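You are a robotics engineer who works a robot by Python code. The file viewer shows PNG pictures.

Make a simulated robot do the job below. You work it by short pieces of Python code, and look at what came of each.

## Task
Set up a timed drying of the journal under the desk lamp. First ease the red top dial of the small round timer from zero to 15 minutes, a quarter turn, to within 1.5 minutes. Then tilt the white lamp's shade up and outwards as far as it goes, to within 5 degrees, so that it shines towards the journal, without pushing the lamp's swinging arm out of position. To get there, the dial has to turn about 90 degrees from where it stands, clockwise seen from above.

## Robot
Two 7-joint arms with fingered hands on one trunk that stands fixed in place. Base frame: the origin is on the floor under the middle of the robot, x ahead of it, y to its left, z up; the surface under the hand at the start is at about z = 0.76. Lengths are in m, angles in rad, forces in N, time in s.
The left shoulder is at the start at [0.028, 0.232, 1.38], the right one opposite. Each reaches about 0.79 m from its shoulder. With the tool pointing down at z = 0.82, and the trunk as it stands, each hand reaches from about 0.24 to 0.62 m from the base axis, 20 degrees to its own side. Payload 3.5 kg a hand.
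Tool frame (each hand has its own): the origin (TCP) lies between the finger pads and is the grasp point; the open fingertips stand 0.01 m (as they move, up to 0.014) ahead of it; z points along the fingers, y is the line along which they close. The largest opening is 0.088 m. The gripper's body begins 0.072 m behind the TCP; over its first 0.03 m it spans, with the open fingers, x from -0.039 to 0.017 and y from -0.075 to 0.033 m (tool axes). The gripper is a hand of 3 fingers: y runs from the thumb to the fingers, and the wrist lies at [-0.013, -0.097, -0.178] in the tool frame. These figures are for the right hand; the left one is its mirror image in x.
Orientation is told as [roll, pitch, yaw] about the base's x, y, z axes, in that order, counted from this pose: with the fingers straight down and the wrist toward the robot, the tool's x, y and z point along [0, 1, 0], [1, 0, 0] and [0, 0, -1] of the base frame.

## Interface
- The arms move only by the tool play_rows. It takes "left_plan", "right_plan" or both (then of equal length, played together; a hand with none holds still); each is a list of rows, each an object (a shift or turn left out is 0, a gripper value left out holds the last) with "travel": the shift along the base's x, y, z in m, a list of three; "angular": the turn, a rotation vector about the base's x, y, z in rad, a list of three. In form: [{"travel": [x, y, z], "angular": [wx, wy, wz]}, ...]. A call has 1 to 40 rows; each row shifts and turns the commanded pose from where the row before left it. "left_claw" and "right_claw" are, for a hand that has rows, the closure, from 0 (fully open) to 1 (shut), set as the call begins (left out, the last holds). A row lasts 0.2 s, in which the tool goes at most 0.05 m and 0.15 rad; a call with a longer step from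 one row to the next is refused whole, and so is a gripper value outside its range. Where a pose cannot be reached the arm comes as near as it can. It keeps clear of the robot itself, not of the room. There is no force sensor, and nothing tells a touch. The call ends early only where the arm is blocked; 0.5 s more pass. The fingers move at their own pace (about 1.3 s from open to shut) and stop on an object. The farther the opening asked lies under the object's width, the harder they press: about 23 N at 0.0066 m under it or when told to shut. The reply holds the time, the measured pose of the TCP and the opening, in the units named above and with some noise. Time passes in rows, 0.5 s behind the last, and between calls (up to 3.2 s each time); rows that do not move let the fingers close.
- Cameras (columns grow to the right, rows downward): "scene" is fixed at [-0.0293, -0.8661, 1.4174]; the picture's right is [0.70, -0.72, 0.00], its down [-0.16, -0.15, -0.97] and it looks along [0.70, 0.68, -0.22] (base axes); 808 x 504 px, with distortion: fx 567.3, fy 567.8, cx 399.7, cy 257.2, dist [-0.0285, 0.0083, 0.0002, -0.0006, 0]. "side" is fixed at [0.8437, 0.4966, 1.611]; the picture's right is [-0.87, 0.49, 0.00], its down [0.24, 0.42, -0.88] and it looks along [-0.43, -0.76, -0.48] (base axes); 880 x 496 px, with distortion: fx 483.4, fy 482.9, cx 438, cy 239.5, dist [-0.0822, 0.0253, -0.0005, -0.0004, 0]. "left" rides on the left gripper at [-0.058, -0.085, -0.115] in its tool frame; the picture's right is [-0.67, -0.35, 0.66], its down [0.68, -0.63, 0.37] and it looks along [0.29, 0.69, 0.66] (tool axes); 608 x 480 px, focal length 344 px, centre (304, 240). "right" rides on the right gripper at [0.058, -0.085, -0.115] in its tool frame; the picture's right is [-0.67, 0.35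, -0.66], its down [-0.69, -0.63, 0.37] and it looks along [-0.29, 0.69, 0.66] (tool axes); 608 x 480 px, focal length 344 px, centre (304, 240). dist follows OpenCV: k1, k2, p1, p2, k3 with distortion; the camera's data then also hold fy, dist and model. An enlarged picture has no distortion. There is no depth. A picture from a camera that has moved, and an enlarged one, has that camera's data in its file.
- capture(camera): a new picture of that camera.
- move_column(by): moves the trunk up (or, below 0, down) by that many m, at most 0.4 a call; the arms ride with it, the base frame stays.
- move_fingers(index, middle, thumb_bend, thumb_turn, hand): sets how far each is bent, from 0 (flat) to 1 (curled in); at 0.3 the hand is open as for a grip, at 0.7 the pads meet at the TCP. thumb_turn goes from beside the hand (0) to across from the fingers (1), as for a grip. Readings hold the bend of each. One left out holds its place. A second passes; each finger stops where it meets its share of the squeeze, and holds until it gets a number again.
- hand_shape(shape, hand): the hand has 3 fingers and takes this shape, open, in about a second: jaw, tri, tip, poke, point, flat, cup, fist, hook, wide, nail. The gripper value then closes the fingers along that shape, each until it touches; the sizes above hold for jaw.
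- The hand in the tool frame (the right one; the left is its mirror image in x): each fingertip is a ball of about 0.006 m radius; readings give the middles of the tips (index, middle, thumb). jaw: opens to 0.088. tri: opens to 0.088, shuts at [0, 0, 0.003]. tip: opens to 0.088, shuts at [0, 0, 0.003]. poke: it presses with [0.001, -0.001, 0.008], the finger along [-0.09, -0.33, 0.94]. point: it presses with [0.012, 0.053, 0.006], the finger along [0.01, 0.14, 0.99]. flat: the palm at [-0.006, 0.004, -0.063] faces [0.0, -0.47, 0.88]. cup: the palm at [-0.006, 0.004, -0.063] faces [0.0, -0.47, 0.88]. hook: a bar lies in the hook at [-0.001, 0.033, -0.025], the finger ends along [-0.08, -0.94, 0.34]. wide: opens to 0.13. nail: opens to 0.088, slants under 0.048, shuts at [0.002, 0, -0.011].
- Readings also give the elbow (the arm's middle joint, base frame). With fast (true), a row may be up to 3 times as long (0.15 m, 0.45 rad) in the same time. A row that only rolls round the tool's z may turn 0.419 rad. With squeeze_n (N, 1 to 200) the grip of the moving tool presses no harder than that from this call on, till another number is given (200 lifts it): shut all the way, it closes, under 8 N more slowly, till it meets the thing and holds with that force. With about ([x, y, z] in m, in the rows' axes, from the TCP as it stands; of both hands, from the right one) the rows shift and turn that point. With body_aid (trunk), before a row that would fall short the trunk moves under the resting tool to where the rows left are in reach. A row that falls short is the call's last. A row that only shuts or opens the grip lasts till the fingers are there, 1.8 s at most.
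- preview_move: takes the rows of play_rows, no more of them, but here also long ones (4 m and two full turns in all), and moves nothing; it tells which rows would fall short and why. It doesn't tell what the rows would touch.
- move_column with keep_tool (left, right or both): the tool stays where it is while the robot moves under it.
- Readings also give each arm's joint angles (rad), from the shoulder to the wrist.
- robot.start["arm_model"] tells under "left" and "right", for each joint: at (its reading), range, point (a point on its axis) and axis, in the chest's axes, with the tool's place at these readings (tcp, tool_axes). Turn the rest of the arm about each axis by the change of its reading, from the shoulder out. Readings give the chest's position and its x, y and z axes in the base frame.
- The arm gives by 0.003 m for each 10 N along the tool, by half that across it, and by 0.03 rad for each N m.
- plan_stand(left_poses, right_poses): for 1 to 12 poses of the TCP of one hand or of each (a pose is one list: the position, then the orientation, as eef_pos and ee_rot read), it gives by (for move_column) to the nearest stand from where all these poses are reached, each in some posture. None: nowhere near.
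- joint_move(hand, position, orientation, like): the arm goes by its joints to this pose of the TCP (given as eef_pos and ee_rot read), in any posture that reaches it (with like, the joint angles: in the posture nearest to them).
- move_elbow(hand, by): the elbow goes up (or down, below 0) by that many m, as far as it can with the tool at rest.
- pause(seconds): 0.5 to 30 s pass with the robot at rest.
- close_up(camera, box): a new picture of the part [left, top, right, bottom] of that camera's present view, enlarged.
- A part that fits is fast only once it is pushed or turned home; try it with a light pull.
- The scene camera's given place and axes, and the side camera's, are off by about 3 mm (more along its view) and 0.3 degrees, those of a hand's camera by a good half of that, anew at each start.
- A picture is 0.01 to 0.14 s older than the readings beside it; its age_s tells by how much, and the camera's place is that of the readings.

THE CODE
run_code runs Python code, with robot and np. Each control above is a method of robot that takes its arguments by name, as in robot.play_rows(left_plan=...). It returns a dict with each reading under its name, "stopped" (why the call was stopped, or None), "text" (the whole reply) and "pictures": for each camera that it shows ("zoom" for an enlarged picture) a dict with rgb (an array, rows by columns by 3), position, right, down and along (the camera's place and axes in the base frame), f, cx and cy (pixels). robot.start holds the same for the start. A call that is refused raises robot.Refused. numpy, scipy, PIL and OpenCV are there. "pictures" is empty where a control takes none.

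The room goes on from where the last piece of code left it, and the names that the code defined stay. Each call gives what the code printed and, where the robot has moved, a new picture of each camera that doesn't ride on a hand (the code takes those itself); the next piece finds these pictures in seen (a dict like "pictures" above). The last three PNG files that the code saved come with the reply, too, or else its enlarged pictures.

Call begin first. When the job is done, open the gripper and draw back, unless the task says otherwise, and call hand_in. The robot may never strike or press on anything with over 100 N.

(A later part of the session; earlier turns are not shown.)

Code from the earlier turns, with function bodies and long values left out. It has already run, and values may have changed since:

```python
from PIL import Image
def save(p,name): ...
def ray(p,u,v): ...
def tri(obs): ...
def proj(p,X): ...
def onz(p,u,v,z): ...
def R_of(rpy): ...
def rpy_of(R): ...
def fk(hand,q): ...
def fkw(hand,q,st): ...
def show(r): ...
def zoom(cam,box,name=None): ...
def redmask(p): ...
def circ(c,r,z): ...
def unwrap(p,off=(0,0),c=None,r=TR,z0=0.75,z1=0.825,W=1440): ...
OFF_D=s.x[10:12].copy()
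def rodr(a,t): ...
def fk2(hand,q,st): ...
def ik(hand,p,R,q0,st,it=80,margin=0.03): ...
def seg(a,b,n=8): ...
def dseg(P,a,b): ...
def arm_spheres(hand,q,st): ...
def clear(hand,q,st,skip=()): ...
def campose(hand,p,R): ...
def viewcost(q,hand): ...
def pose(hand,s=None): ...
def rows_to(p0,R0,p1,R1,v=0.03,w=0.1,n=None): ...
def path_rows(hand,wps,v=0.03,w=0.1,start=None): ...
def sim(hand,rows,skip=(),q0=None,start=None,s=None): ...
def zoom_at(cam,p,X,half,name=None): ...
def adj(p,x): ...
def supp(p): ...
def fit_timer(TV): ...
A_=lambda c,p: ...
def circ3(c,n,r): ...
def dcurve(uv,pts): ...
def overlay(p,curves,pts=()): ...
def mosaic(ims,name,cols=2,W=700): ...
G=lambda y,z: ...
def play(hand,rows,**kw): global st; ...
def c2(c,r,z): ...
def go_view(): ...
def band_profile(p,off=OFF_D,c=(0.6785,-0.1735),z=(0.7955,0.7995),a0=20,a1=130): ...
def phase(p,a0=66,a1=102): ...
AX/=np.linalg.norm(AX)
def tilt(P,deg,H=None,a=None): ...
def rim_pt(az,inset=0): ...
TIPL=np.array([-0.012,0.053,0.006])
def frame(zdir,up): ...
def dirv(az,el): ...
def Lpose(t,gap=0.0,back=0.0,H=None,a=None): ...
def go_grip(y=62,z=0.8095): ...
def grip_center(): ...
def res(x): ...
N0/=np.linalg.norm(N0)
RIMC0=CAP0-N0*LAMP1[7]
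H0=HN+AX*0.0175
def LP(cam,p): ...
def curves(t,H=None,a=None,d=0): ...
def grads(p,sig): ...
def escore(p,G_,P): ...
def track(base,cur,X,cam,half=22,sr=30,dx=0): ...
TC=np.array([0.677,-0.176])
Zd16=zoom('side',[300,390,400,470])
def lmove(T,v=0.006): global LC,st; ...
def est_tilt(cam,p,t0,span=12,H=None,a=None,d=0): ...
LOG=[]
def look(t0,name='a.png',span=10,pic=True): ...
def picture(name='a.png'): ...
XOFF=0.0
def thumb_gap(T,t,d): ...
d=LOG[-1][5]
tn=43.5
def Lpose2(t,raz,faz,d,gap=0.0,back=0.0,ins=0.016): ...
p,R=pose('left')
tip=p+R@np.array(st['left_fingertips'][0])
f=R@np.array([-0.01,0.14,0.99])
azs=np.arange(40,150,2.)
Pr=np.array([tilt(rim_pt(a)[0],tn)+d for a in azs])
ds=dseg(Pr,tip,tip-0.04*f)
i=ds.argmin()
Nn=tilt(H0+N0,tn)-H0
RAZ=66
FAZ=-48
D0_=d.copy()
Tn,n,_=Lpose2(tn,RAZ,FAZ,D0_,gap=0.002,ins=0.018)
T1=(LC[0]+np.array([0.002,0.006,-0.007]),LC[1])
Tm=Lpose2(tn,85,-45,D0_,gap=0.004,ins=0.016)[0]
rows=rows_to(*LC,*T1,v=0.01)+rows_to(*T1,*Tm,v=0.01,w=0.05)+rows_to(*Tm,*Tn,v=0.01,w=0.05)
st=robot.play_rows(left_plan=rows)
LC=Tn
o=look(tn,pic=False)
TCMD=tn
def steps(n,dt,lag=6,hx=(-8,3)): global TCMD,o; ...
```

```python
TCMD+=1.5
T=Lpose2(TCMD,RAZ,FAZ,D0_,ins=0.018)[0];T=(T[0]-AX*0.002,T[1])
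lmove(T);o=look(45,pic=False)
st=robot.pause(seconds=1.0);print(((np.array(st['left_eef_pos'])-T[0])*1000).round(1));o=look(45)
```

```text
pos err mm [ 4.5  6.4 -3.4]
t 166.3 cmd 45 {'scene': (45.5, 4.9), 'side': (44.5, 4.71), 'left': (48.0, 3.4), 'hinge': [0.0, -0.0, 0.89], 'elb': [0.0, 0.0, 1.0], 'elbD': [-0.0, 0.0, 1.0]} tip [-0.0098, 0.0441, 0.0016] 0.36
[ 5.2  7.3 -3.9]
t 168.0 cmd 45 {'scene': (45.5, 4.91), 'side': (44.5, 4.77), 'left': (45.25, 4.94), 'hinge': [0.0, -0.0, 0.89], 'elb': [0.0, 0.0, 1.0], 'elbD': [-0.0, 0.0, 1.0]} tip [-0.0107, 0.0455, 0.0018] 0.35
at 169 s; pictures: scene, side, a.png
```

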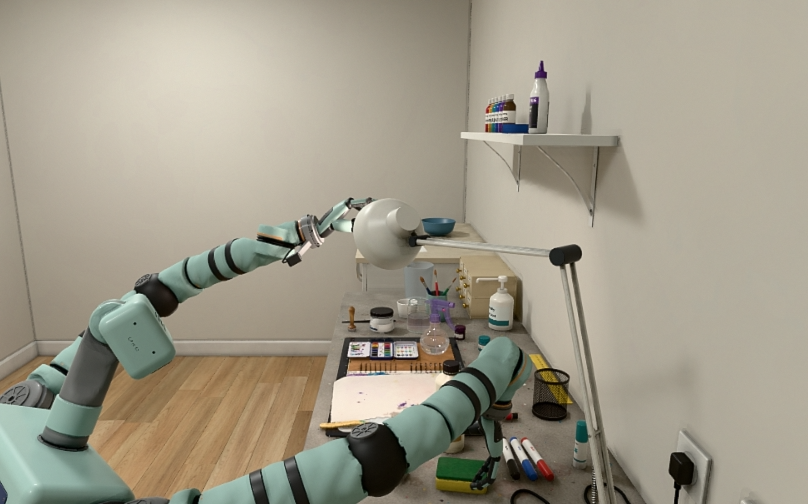

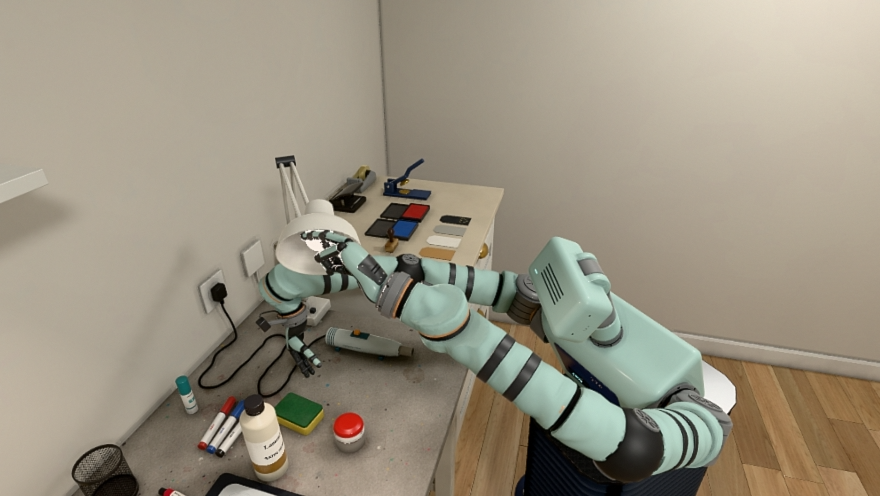

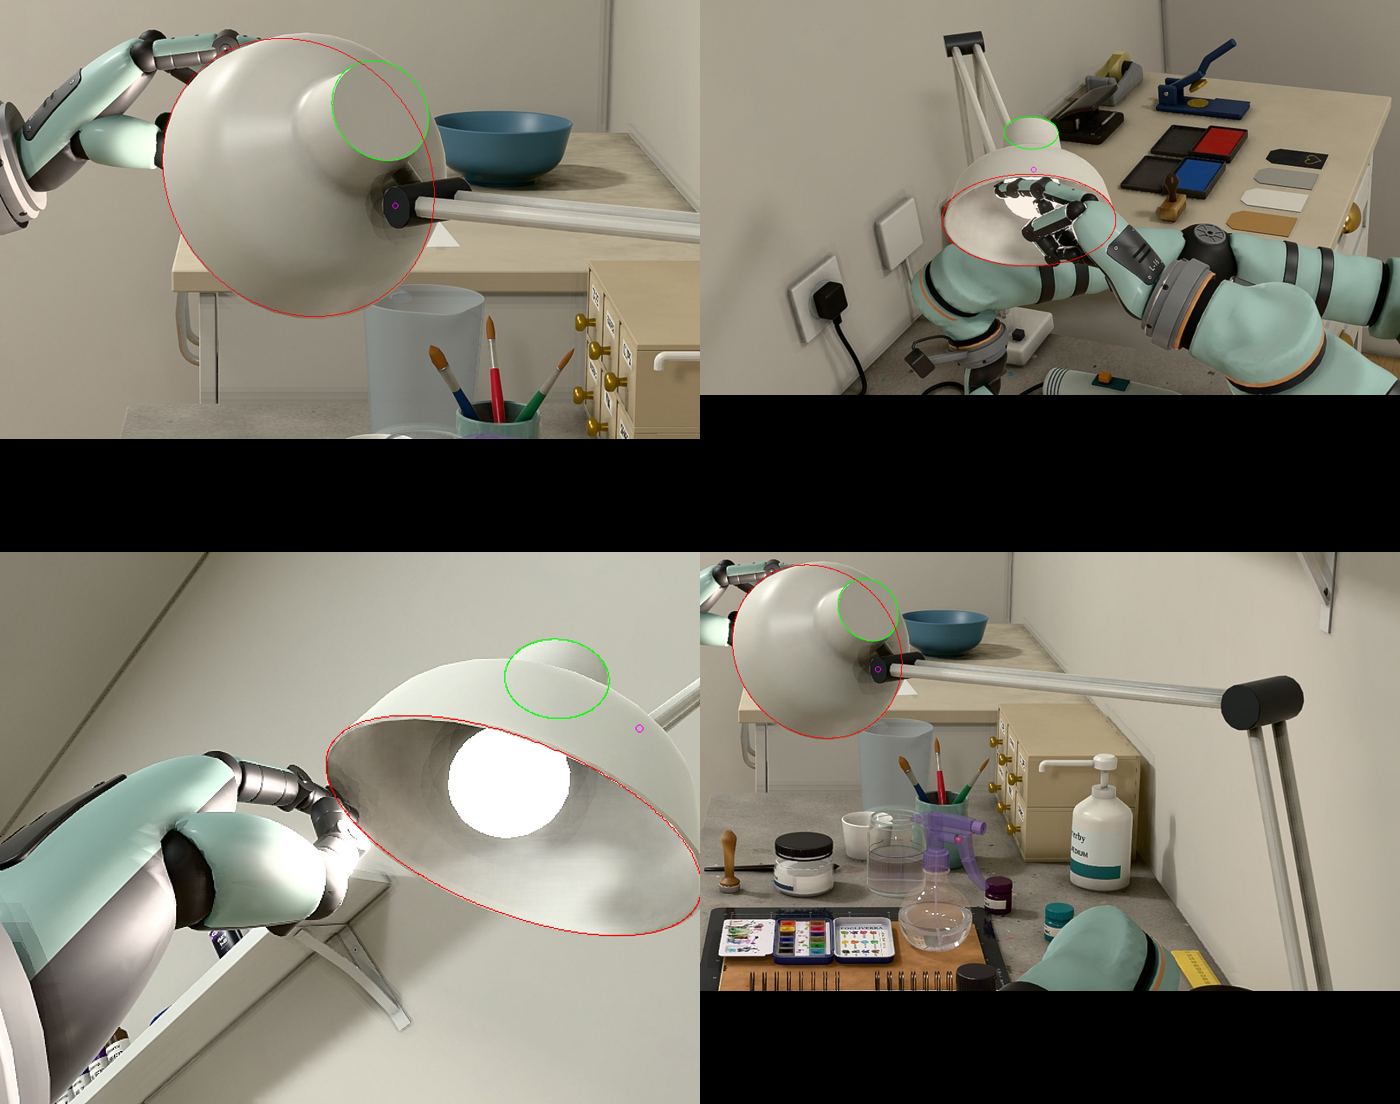

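```python
Nn=tilt(H0+N0,44.5)-H0
T1=(LC[0]-0.02*Nn+np.array([0,0,-0.006]),LC[1]);T2=(LC[0]-0.06*Nn+np.array([-0.01,0,-0.006]),LC[1])
rows=rows_to(*LC,*T1,v=0.006)+rows_to(*T1,*T2,v=0.015)
st=robot.play_rows(left_plan=rows);LC=T2;print(st['stopped'],st['left_eef_pos'])
o=look(45)
R17=robot.capture(camera='right')['pictures']['right']
Z17=zoom_at('right',R17,[*TC,0.795],90)
Image.fromarray(unwrap(Z17,c=[0.675,-0.175])).save('c.png')
```

```text
None [0.7111, -0.0645, 1.2107]
t 172.4 cmd 45 {'scene': (45.75, 4.69), 'side': (45.0, 5.21), 'left': (45.75, 3.26), 'hinge': [-2.1, 0.3, 0.85], 'elb': [-0.5, 0.1, 1.0], 'elbD': [1.0, -0.2, 0.99]} tip [-0.0119, 0.0532, 0.0001] 0.28
at 174 s; pictures: scene, side, a.png, c.png
```

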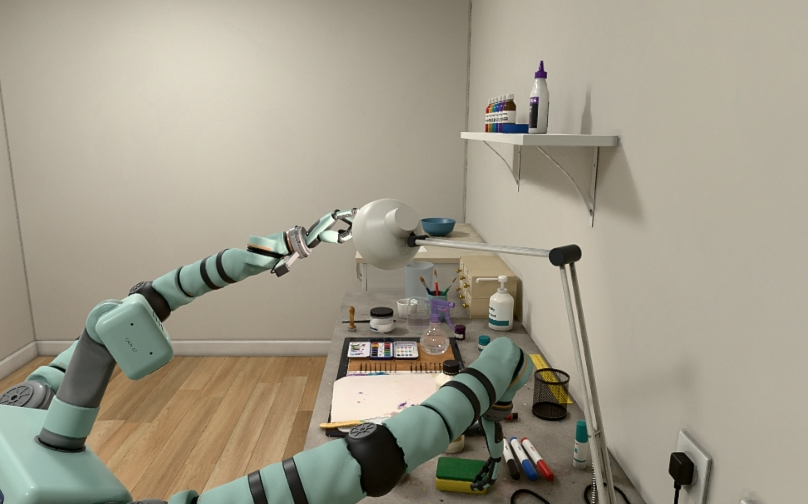

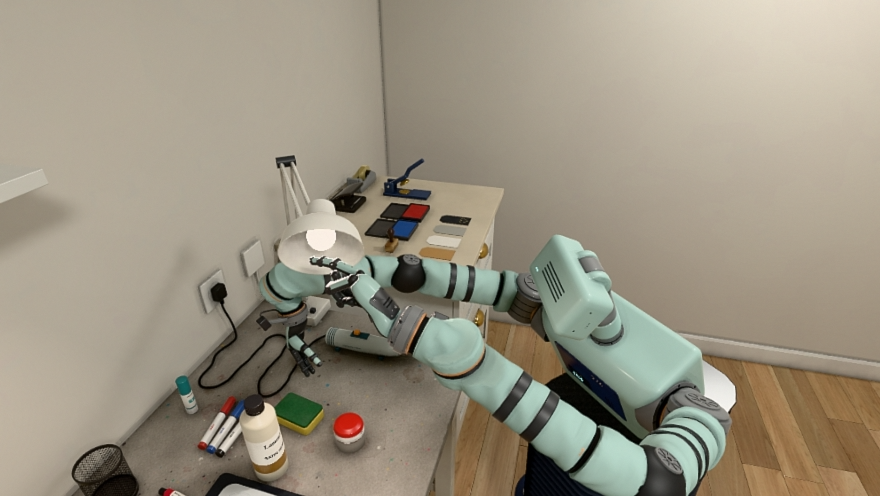

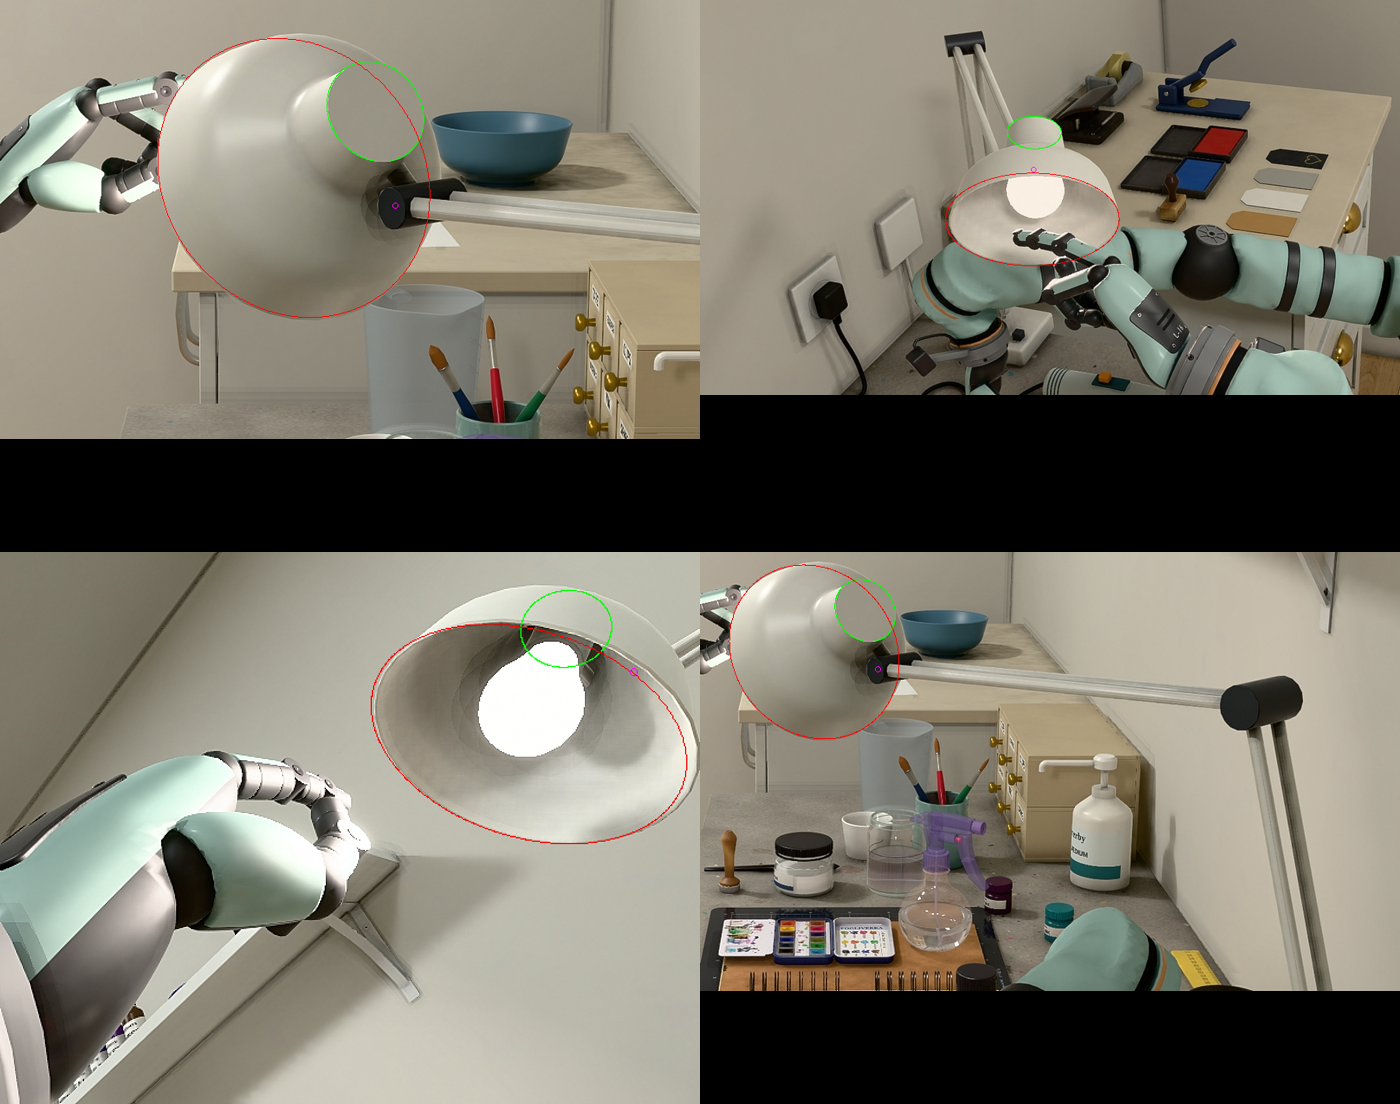

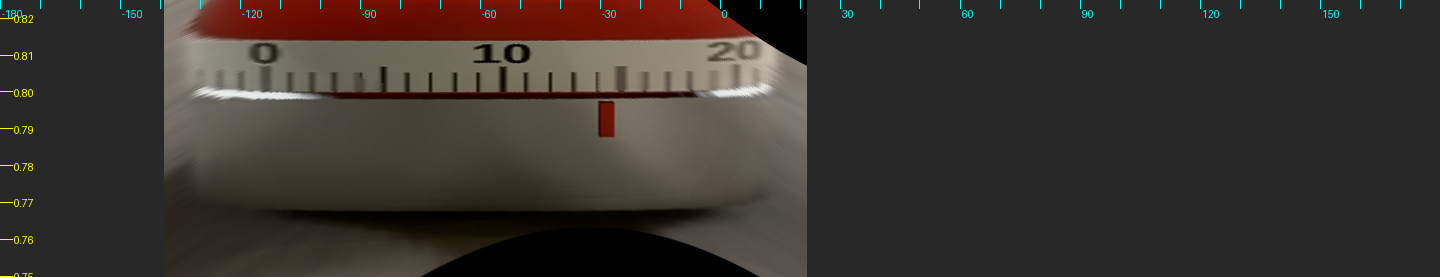

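```python
rr=path_rows('right',[(np.array([0.60,-0.31,0.87]),R_of([0,0.5,-0.8])),(np.array([0.47,-0.32,0.92]),R_of([0,0.1,-0.3]))],v=0.03,w=0.12)
n=len(rr);pl,Rl=pose('left')
lr=rows_to(pl,Rl,np.array([0.58,0.14,1.13]),frame(dirv(-20,-20),[0,0,1]),n=n)
sim('right',rr);sim('left',lr)
pv=robot.preview_move(left_plan=lr,right_plan=rr)['text'];print(pv)
if 'fall short' not in pv:
    st=robot.play_rows(left_plan=lr,right_plan=rr,right_claw=0.0);print(st['stopped'])
    st=robot.hand_shape(shape='jaw',hand='left');show(st)
    o=look(45,pic=False)
    zs=zoom('scene',[300,190,640,504],'a.png');zd=zoom('side',[160,140,460,496],'b.png')
    Zd18=zoom('side',[300,390,400,470])
    Image.fromarray(np.vstack([unwrap(Zd16,OFF_D,c=[0.6745,-0.173]),unwrap(Zd18,OFF_D,c=[0.6745,-0.173])])).save('c.png')
```

```text
12 rows; err 0.0 q [ 2.34  1.95 -1.22  2.29  2.36 -2.03  1.84] {'bottle': 0.106, 'timer': 0.101, 'sponge': 0.051, 'gun': 0.089, 'shade': 0.067, 'cap': 0.094, 'uarm': 0.095, 'larm': 0.098, 'desk': 0.036}
12 rows; err 0.0001 q [ 2.14  1.6  -0.92  2.33  0.76 -1.13  1.79] {'shade': 0.043, 'cap': 0.1}
every row is in reach
left fingertips at the last pose, as now bent (base frame): [[0.593, 0.122, 1.18], [0.538, 0.163, 1.141], [0.563, 0.129, 1.163]]
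right fingertips at the last pose, as now bent (base frame): [[0.516, -0.331, 0.913], [0.514, -0.346, 0.913], [0.422, -0.307, 0.925]]
None
t 180.7
stopped None
left_eef_pos [0.5794, 0.1384, 1.1299]
left_ee_rot [0.017, -1.222, -0.363]
right_eef_pos [0.4688, -0.3224, 0.9196]
right_ee_rot [0.002, 0.101, -0.302]
left_grip_width 0.0823
right_grip_width 0.0817
left_joint angles [2.197, 1.613, -0.976, 2.33, 0.764, -1.126, 1.799]
right_joint angles [2.313, 1.958, -1.173, 2.286, 2.377, -2.044, 1.838]
left_elbow [0.3086, 0.4808, 1.0217]
right_elbow [0.2126, -0.5147, 1.0103]
chest position [0.1154, 0.0004, 0.9155]
chest axes [[0.8843, 0.0001, -0.4668], [0.0, 1.0, 0.0003], [0.4668, -0.0003, 0.8843]]
trunk travel left (down, up) [-0.025, 0.43]
t 180.7 cmd 45 {'scene': (45.25, 4.87), 'side': (44.75, 5.51), 'left': (49.5, 1.52), 'hinge': [-1.9, 0.3, 0.85], 'elb': [-0.5, 0.1, 1.0], 'elbD': [1.0, -0.2, 0.99]} tip [-0.0066, 0.0503, 0.0021] 0.3
at 182 s; pictures: scene, side, a.png, b.png, c.png
```

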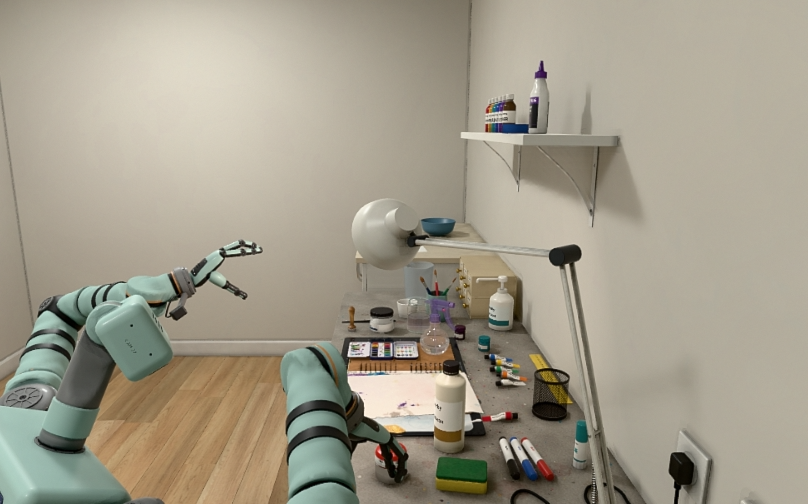

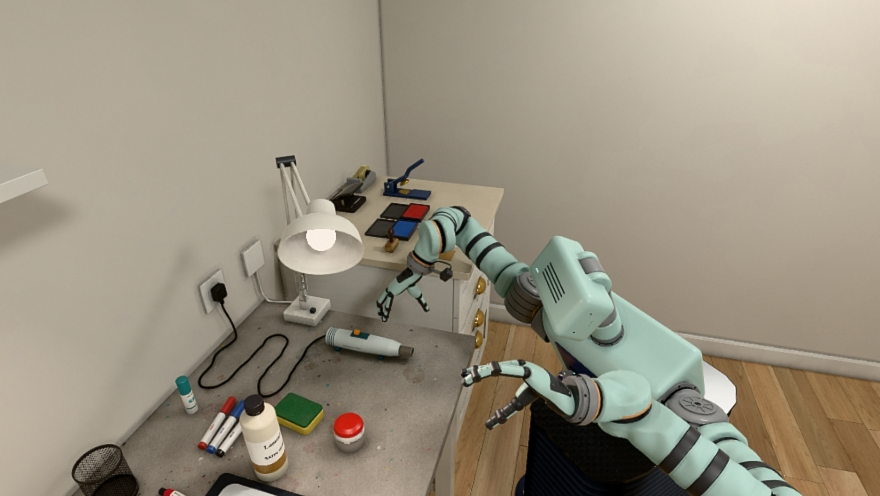

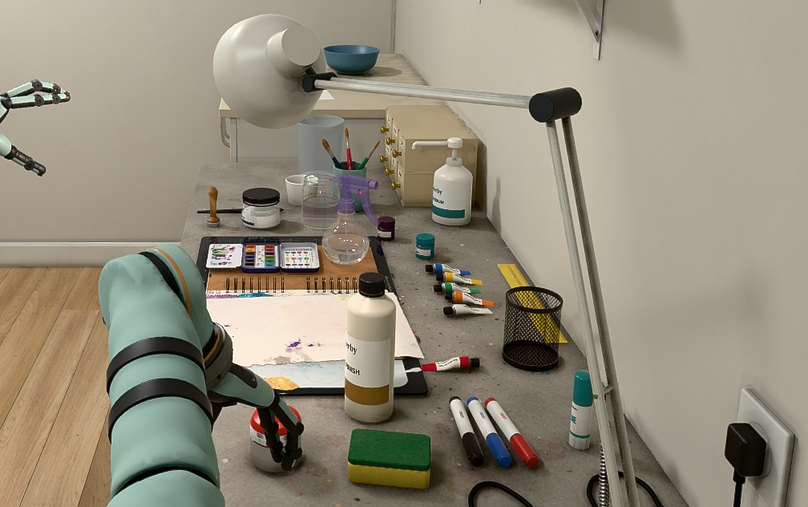

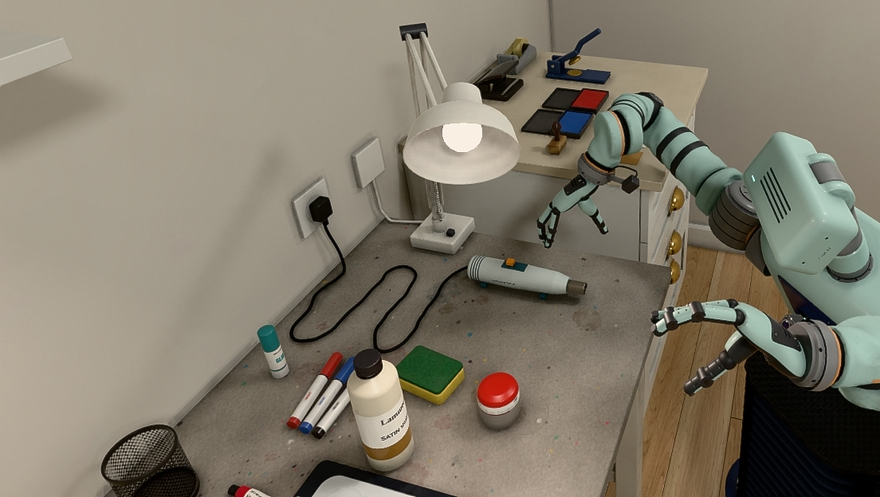

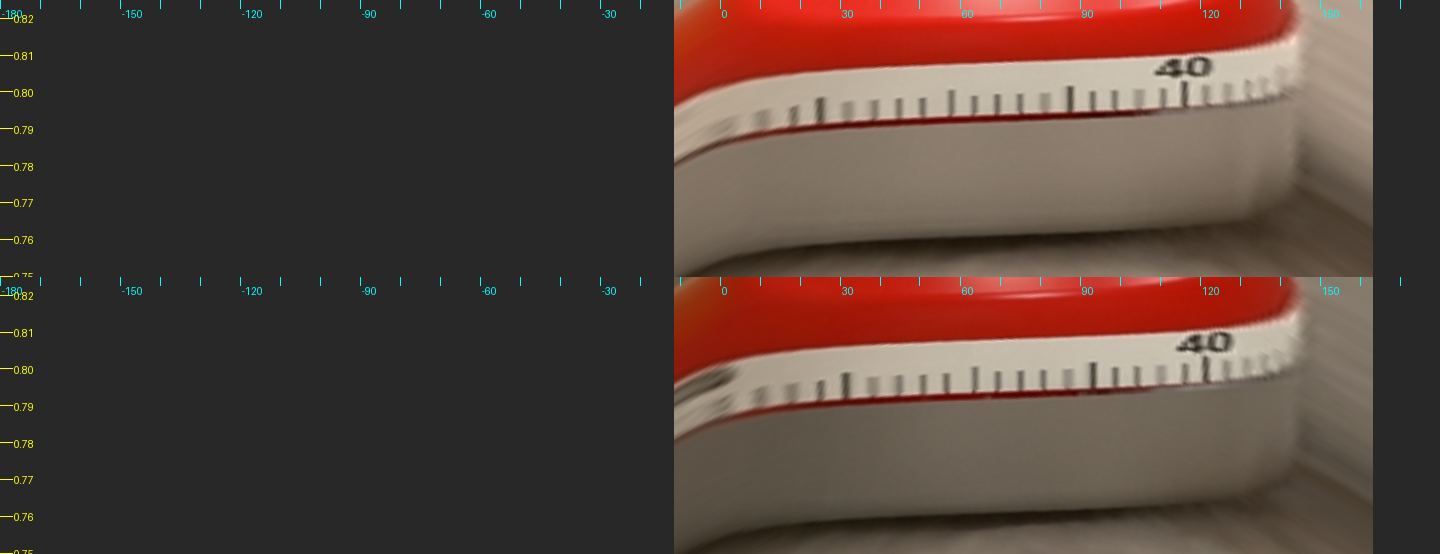

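Request:
hand_in()

```text
Handed in.
```

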